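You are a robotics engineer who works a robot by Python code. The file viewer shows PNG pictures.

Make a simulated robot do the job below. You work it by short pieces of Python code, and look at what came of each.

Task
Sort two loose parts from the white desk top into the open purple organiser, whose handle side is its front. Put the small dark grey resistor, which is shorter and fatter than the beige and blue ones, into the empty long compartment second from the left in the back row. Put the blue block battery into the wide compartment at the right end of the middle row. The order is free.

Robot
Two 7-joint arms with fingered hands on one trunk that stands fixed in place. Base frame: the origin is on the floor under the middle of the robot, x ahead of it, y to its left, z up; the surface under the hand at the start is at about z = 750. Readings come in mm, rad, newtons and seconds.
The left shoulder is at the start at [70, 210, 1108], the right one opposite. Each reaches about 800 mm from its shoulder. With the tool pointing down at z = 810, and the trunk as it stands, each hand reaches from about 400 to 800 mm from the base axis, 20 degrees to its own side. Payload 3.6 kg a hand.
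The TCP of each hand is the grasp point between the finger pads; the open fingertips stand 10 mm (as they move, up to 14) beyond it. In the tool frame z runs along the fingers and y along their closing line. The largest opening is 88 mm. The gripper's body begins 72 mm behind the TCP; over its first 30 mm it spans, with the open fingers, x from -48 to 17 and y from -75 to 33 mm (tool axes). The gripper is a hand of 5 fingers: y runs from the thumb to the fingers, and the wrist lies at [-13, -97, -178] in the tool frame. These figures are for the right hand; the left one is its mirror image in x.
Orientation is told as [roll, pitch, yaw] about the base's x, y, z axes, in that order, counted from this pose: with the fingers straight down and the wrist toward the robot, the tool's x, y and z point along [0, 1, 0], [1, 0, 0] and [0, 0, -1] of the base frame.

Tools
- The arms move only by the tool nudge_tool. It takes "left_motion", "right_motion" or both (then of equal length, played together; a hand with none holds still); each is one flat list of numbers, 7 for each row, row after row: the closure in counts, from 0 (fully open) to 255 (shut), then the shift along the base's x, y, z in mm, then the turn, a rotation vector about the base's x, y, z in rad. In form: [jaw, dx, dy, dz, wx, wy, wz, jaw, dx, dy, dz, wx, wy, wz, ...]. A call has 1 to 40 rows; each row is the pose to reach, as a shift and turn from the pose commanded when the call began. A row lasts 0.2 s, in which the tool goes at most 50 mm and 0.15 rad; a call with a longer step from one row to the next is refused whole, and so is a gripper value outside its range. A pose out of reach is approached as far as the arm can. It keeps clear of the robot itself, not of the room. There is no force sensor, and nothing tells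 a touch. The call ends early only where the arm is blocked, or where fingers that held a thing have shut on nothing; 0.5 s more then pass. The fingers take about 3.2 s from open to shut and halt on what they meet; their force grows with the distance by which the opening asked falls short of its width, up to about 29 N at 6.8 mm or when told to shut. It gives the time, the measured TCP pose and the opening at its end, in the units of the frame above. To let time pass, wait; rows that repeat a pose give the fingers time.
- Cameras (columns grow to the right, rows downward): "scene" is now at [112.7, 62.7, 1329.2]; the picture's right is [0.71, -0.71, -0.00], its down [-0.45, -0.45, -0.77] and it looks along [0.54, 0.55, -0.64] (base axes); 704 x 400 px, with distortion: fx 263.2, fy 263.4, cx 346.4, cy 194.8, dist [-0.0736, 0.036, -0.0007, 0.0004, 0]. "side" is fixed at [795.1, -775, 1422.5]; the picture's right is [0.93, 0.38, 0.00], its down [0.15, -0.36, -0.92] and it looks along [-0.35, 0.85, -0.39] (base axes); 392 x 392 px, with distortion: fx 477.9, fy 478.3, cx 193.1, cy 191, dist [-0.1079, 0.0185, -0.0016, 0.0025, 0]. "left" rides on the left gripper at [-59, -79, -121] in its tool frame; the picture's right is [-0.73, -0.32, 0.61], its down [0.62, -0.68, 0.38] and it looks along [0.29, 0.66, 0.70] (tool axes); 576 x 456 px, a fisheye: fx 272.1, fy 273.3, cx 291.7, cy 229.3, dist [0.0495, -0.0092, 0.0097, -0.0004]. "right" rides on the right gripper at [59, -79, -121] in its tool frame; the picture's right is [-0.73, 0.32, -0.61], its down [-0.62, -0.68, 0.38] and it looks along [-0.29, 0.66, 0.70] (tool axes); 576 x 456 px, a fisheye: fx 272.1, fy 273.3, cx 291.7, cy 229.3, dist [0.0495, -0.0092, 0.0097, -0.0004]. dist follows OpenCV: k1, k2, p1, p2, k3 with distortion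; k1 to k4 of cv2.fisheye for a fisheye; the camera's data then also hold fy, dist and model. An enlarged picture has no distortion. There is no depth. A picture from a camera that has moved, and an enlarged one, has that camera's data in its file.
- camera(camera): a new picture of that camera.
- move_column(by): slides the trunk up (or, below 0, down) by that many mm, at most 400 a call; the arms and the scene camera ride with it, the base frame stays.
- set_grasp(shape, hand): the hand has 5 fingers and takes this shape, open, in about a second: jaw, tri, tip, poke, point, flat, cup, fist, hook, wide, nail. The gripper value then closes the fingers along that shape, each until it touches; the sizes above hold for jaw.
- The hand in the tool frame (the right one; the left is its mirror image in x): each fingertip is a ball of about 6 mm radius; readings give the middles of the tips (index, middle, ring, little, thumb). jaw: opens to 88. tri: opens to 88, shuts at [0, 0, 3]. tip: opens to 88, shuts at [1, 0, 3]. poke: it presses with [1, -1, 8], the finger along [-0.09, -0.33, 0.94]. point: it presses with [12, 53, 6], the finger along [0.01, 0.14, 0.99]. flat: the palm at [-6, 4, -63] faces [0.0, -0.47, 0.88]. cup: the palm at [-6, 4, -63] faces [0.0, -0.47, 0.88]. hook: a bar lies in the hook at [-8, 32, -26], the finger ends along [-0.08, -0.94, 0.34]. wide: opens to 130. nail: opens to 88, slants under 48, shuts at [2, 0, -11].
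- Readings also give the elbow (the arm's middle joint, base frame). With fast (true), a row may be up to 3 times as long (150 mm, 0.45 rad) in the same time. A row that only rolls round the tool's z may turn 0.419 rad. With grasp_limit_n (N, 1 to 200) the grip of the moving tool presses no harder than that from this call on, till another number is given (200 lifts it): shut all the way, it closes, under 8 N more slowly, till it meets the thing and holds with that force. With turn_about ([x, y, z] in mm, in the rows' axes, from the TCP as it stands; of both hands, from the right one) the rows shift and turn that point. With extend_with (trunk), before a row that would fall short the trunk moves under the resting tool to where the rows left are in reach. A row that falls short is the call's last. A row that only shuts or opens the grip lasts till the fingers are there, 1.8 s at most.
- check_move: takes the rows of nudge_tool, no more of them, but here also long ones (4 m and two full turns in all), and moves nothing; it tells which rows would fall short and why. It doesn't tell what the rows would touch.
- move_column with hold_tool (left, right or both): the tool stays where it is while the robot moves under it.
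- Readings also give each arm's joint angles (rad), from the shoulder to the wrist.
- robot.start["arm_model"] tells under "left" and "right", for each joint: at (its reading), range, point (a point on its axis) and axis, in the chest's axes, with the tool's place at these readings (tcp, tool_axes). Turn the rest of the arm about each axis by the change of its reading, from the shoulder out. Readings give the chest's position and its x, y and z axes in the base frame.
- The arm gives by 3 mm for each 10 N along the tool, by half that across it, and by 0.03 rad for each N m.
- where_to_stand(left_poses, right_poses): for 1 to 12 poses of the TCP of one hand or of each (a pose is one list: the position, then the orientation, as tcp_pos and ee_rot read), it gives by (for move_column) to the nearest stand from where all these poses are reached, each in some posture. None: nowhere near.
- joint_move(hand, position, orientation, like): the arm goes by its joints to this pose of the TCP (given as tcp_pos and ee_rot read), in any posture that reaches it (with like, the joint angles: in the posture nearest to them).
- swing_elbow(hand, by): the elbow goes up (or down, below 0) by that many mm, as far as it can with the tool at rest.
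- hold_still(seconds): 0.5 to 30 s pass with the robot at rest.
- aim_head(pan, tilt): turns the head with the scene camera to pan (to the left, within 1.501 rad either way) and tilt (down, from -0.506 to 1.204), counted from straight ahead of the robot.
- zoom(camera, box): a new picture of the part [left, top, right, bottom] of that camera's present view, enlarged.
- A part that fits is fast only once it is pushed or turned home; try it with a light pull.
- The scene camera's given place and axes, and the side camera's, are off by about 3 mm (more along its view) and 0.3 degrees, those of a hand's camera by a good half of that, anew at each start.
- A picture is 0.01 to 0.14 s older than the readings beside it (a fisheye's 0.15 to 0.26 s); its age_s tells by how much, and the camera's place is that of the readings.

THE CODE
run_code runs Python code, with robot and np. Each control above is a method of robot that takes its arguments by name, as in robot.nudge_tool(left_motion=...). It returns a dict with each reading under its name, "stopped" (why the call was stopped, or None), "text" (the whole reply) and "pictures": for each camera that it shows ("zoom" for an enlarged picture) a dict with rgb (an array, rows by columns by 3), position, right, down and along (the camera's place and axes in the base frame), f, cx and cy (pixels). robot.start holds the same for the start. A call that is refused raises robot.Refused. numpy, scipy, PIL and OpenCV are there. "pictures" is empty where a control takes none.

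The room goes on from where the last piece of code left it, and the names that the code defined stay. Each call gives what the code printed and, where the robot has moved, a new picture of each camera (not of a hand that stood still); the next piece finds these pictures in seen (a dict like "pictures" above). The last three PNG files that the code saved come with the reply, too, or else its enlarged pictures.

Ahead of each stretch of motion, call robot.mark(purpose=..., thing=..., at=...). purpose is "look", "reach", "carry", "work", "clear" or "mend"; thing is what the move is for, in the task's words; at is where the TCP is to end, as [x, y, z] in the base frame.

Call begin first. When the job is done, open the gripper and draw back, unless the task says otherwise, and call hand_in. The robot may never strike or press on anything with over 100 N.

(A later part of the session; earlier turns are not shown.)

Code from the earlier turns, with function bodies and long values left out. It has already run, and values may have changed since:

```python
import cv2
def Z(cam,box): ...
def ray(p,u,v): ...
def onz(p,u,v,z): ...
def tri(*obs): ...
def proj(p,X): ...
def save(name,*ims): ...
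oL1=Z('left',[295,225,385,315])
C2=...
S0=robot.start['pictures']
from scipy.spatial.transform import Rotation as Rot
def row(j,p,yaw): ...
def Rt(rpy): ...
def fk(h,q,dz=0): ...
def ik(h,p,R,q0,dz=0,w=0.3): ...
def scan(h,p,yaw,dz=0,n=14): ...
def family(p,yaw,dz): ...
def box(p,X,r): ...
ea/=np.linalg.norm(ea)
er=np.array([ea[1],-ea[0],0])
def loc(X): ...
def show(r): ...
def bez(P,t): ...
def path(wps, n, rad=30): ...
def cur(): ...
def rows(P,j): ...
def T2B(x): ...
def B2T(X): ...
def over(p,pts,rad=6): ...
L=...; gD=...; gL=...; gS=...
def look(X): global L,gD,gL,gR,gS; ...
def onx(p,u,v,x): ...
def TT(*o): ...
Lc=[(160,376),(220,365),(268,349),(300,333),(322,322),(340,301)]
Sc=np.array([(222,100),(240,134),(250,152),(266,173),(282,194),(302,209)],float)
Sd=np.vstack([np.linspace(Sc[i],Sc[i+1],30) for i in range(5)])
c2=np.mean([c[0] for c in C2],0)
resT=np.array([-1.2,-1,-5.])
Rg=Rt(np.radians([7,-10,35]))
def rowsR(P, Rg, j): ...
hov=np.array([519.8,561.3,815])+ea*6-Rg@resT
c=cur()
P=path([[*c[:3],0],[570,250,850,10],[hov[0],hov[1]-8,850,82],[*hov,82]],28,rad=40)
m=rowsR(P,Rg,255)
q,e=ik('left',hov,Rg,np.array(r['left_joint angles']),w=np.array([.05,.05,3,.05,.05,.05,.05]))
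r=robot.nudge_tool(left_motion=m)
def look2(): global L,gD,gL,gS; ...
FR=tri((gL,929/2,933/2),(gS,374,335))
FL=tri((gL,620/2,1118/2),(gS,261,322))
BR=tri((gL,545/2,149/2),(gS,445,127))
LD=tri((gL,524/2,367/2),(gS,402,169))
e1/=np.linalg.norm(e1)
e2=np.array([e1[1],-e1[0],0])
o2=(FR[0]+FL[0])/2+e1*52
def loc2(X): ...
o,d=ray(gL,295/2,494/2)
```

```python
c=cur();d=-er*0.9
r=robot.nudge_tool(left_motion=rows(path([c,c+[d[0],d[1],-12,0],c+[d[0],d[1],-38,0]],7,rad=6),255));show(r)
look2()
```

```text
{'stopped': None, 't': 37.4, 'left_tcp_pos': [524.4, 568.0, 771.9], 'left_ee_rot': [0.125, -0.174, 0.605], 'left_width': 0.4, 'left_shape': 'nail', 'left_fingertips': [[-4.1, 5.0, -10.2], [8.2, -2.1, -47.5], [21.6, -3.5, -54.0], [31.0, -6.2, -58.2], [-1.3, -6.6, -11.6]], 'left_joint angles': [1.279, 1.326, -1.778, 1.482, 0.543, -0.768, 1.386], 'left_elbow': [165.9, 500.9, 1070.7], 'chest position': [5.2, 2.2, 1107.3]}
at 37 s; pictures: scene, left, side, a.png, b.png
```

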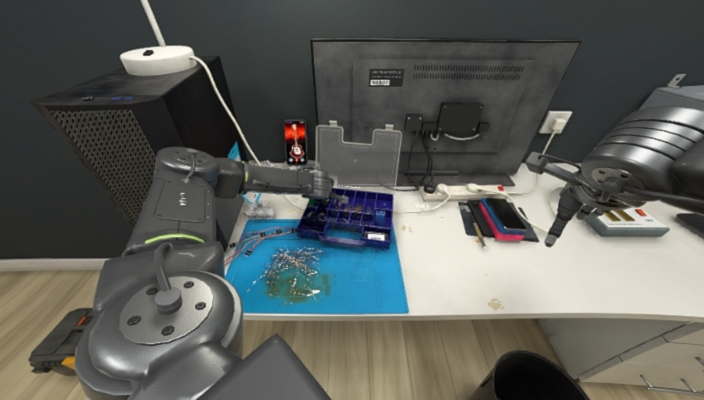

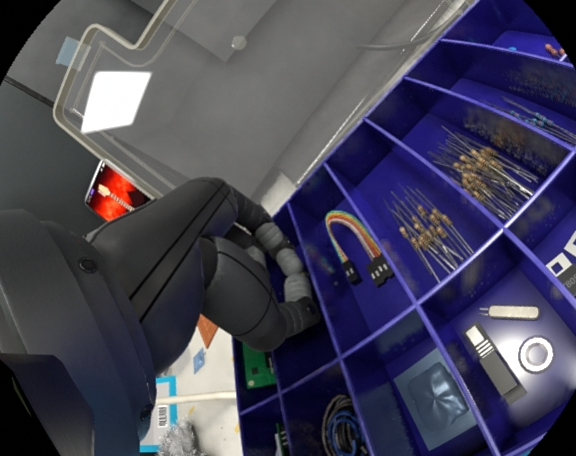

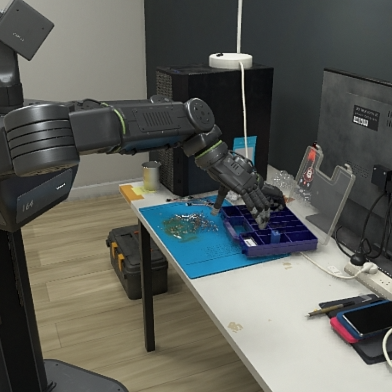

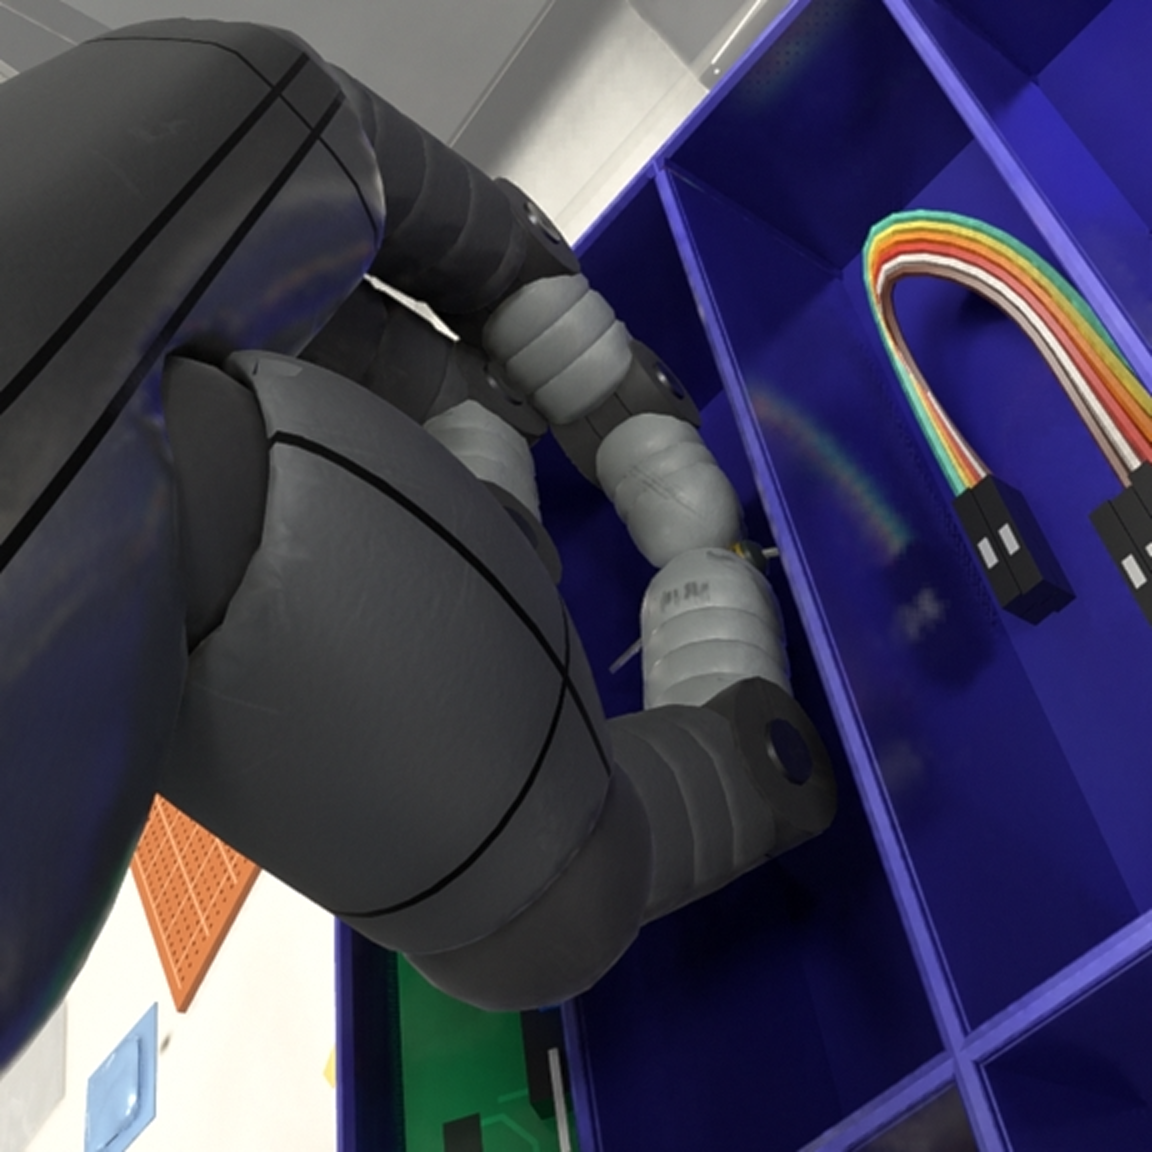

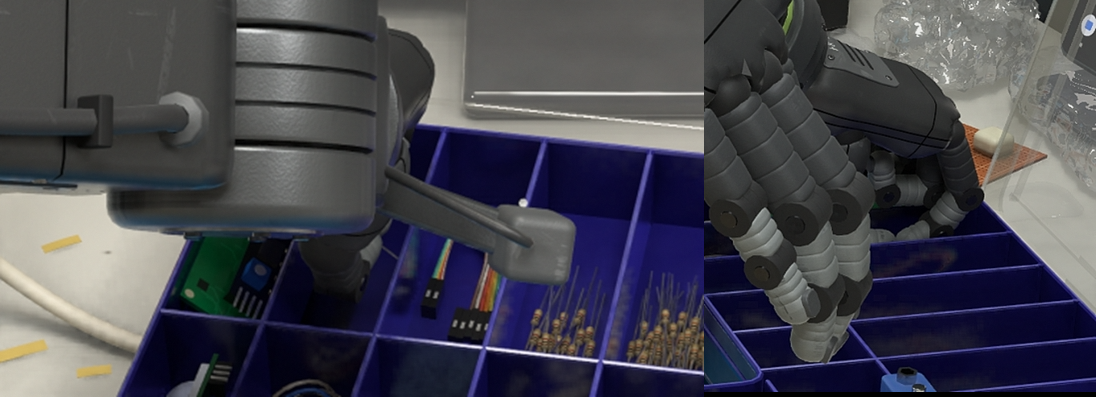

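```python
r=robot.nudge_tool(left_motion=sum([[255,0,0,z,0,0,0] for z in (-3,-7,-9)],[]));show(r)
c=cur()
robot.mark(purpose='clear',thing='small dark grey resistor',at=[490,505,880])
r=robot.nudge_tool(left_motion=[216,0,0,0,0,0,0]);show(r)
look2()
```

```text
{'stopped': None, 't': 38.6, 'left_tcp_pos': [524.6, 568.0, 762.9], 'left_ee_rot': [0.125, -0.174, 0.605], 'left_width': 0.4, 'left_shape': 'nail', 'left_fingertips': [[-4.1, 5.0, -10.2], [8.2, -2.1, -47.5], [21.6, -3.5, -54.0], [31.0, -6.2, -58.2], [-1.3, -6.6, -11.6]], 'left_joint angles': [1.257, 1.311, -1.78, 1.461, 0.525, -0.754, 1.41], 'left_elbow': [167.3, 496.0, 1070.6], 'chest position': [5.2, 2.2, 1107.4]}
{'stopped': None, 't': 40.3, 'left_tcp_pos': [524.7, 568.1, 762.7], 'left_ee_rot': [0.125, -0.174, 0.605], 'left_width': 13.8, 'left_shape': 'nail', 'left_fingertips': [[-1.5, 13.3, -9.7], [6.7, -2.9, -39.4], [21.3, -4.8, -48.2], [30.8, -6.3, -53.7], [-2.1, -12.7, -12.0]], 'left_joint angles': [1.257, 1.311, -1.78, 1.461, 0.525, -0.752, 1.41], 'left_elbow': [167.5, 500.2, 1066.8], 'chest position': [5.2, 2.2, 1107.3]}
at 40 s; pictures: scene, left, side, a.png, b.png
```

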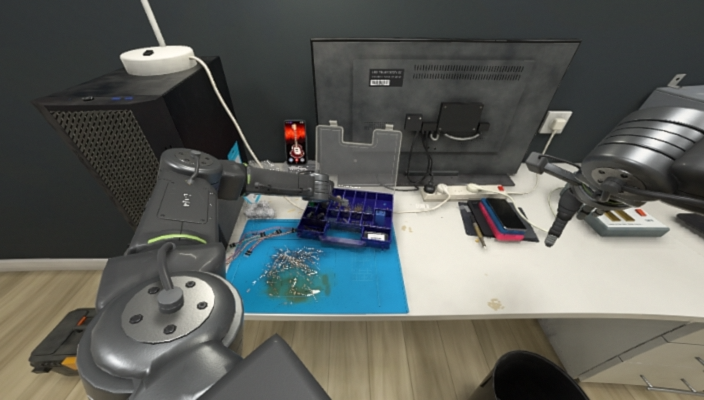

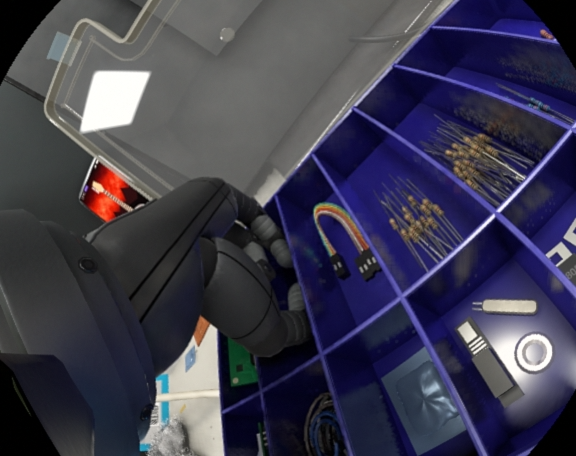

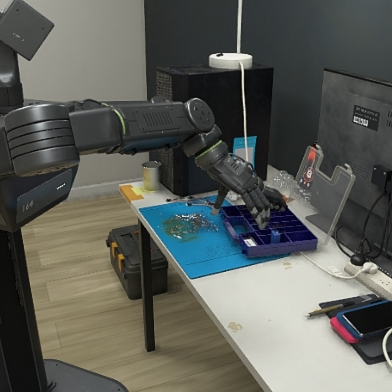

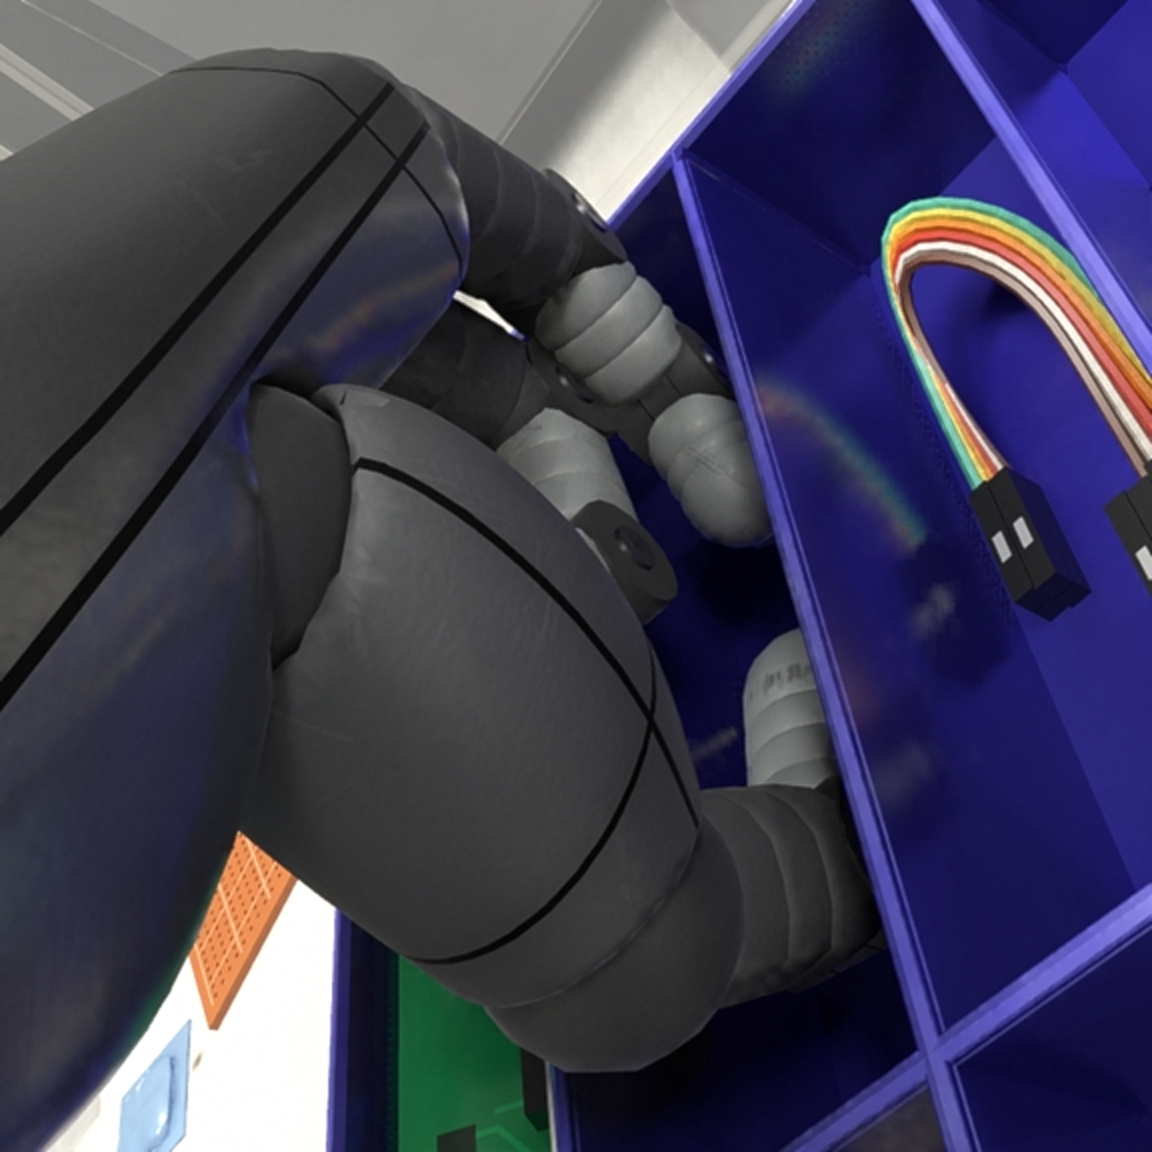

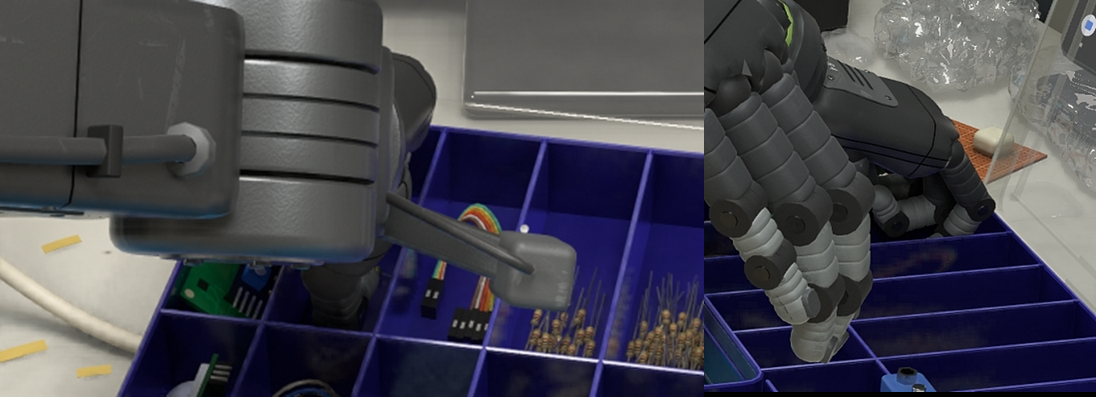

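```python
c=cur()
robot.mark(purpose='clear',thing='small dark grey resistor',at=[515,535,905])
P=path([c,[c[0],c[1],840,c[3]],[515,535,905,c[3]]],14,rad=25)
m=rows(P,np.where(P[:,2]>835,0,216));t=robot.check_move(left_motion=m)['text'];print(t)
if 'every row' in t:
    r=robot.nudge_tool(left_motion=m);show(r)
    L=robot.camera(camera='left')['pictures']['left']
    gL=Z('left',box(L,[521,561,770],55)); gS=Z('scene',[285,170,405,260])
    save('a.png',gL,gS)
```

```text
every row is in reach
left fingertips at the last pose, as now bent (base frame): [[526.0, 538.0, 918.0], [506.0, 531.0, 945.0], [495.0, 539.0, 954.0], [488.0, 545.0, 961.0], [505.0, 523.0, 915.0]]
{'stopped': None, 't': 43.7, 'left_tcp_pos': [516.1, 535.3, 906.2], 'left_ee_rot': [0.125, -0.174, 0.605], 'left_width': 82.8, 'left_shape': 'nail', 'left_fingertips': [[0.5, 48.9, 2.2], [6.7, -2.9, -39.4], [21.0, -6.3, -46.8], [30.7, -6.8, -52.0], [-0.2, -50.7, 0.9]], 'left_joint angles': [1.466, 1.471, -1.585, 1.773, 0.742, -1.11, 1.119], 'left_elbow': [127.9, 510.5, 1099.1], 'chest position': [5.1, 2.2, 1107.3]}
at 44 s; pictures: scene, left, side, a.png
```

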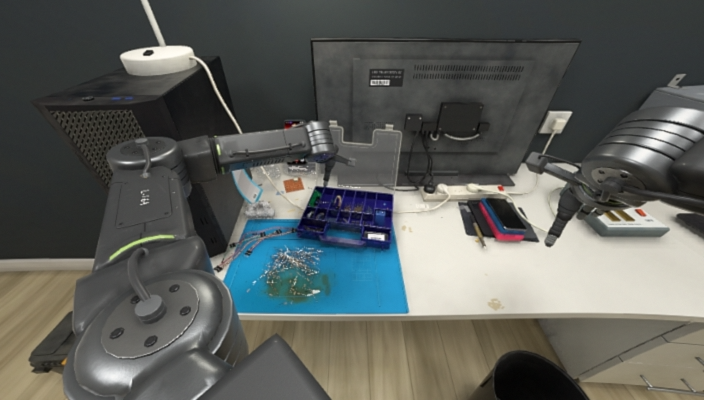

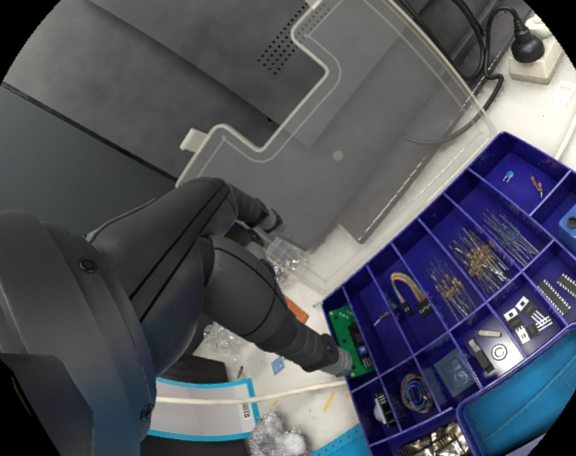

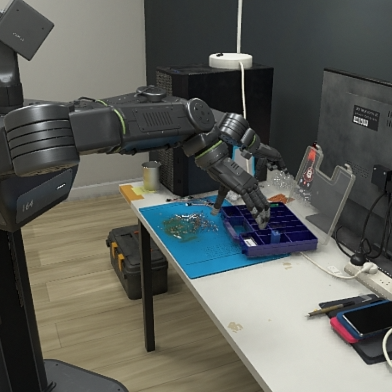

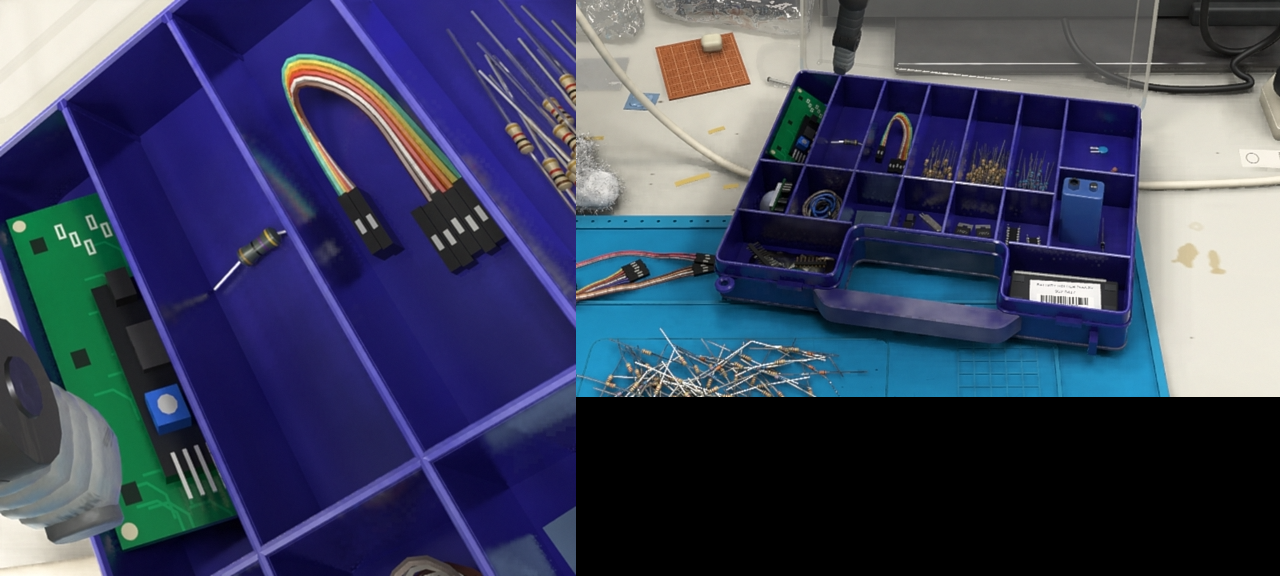

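Request:
hand_in()

```text
Handed in.
```

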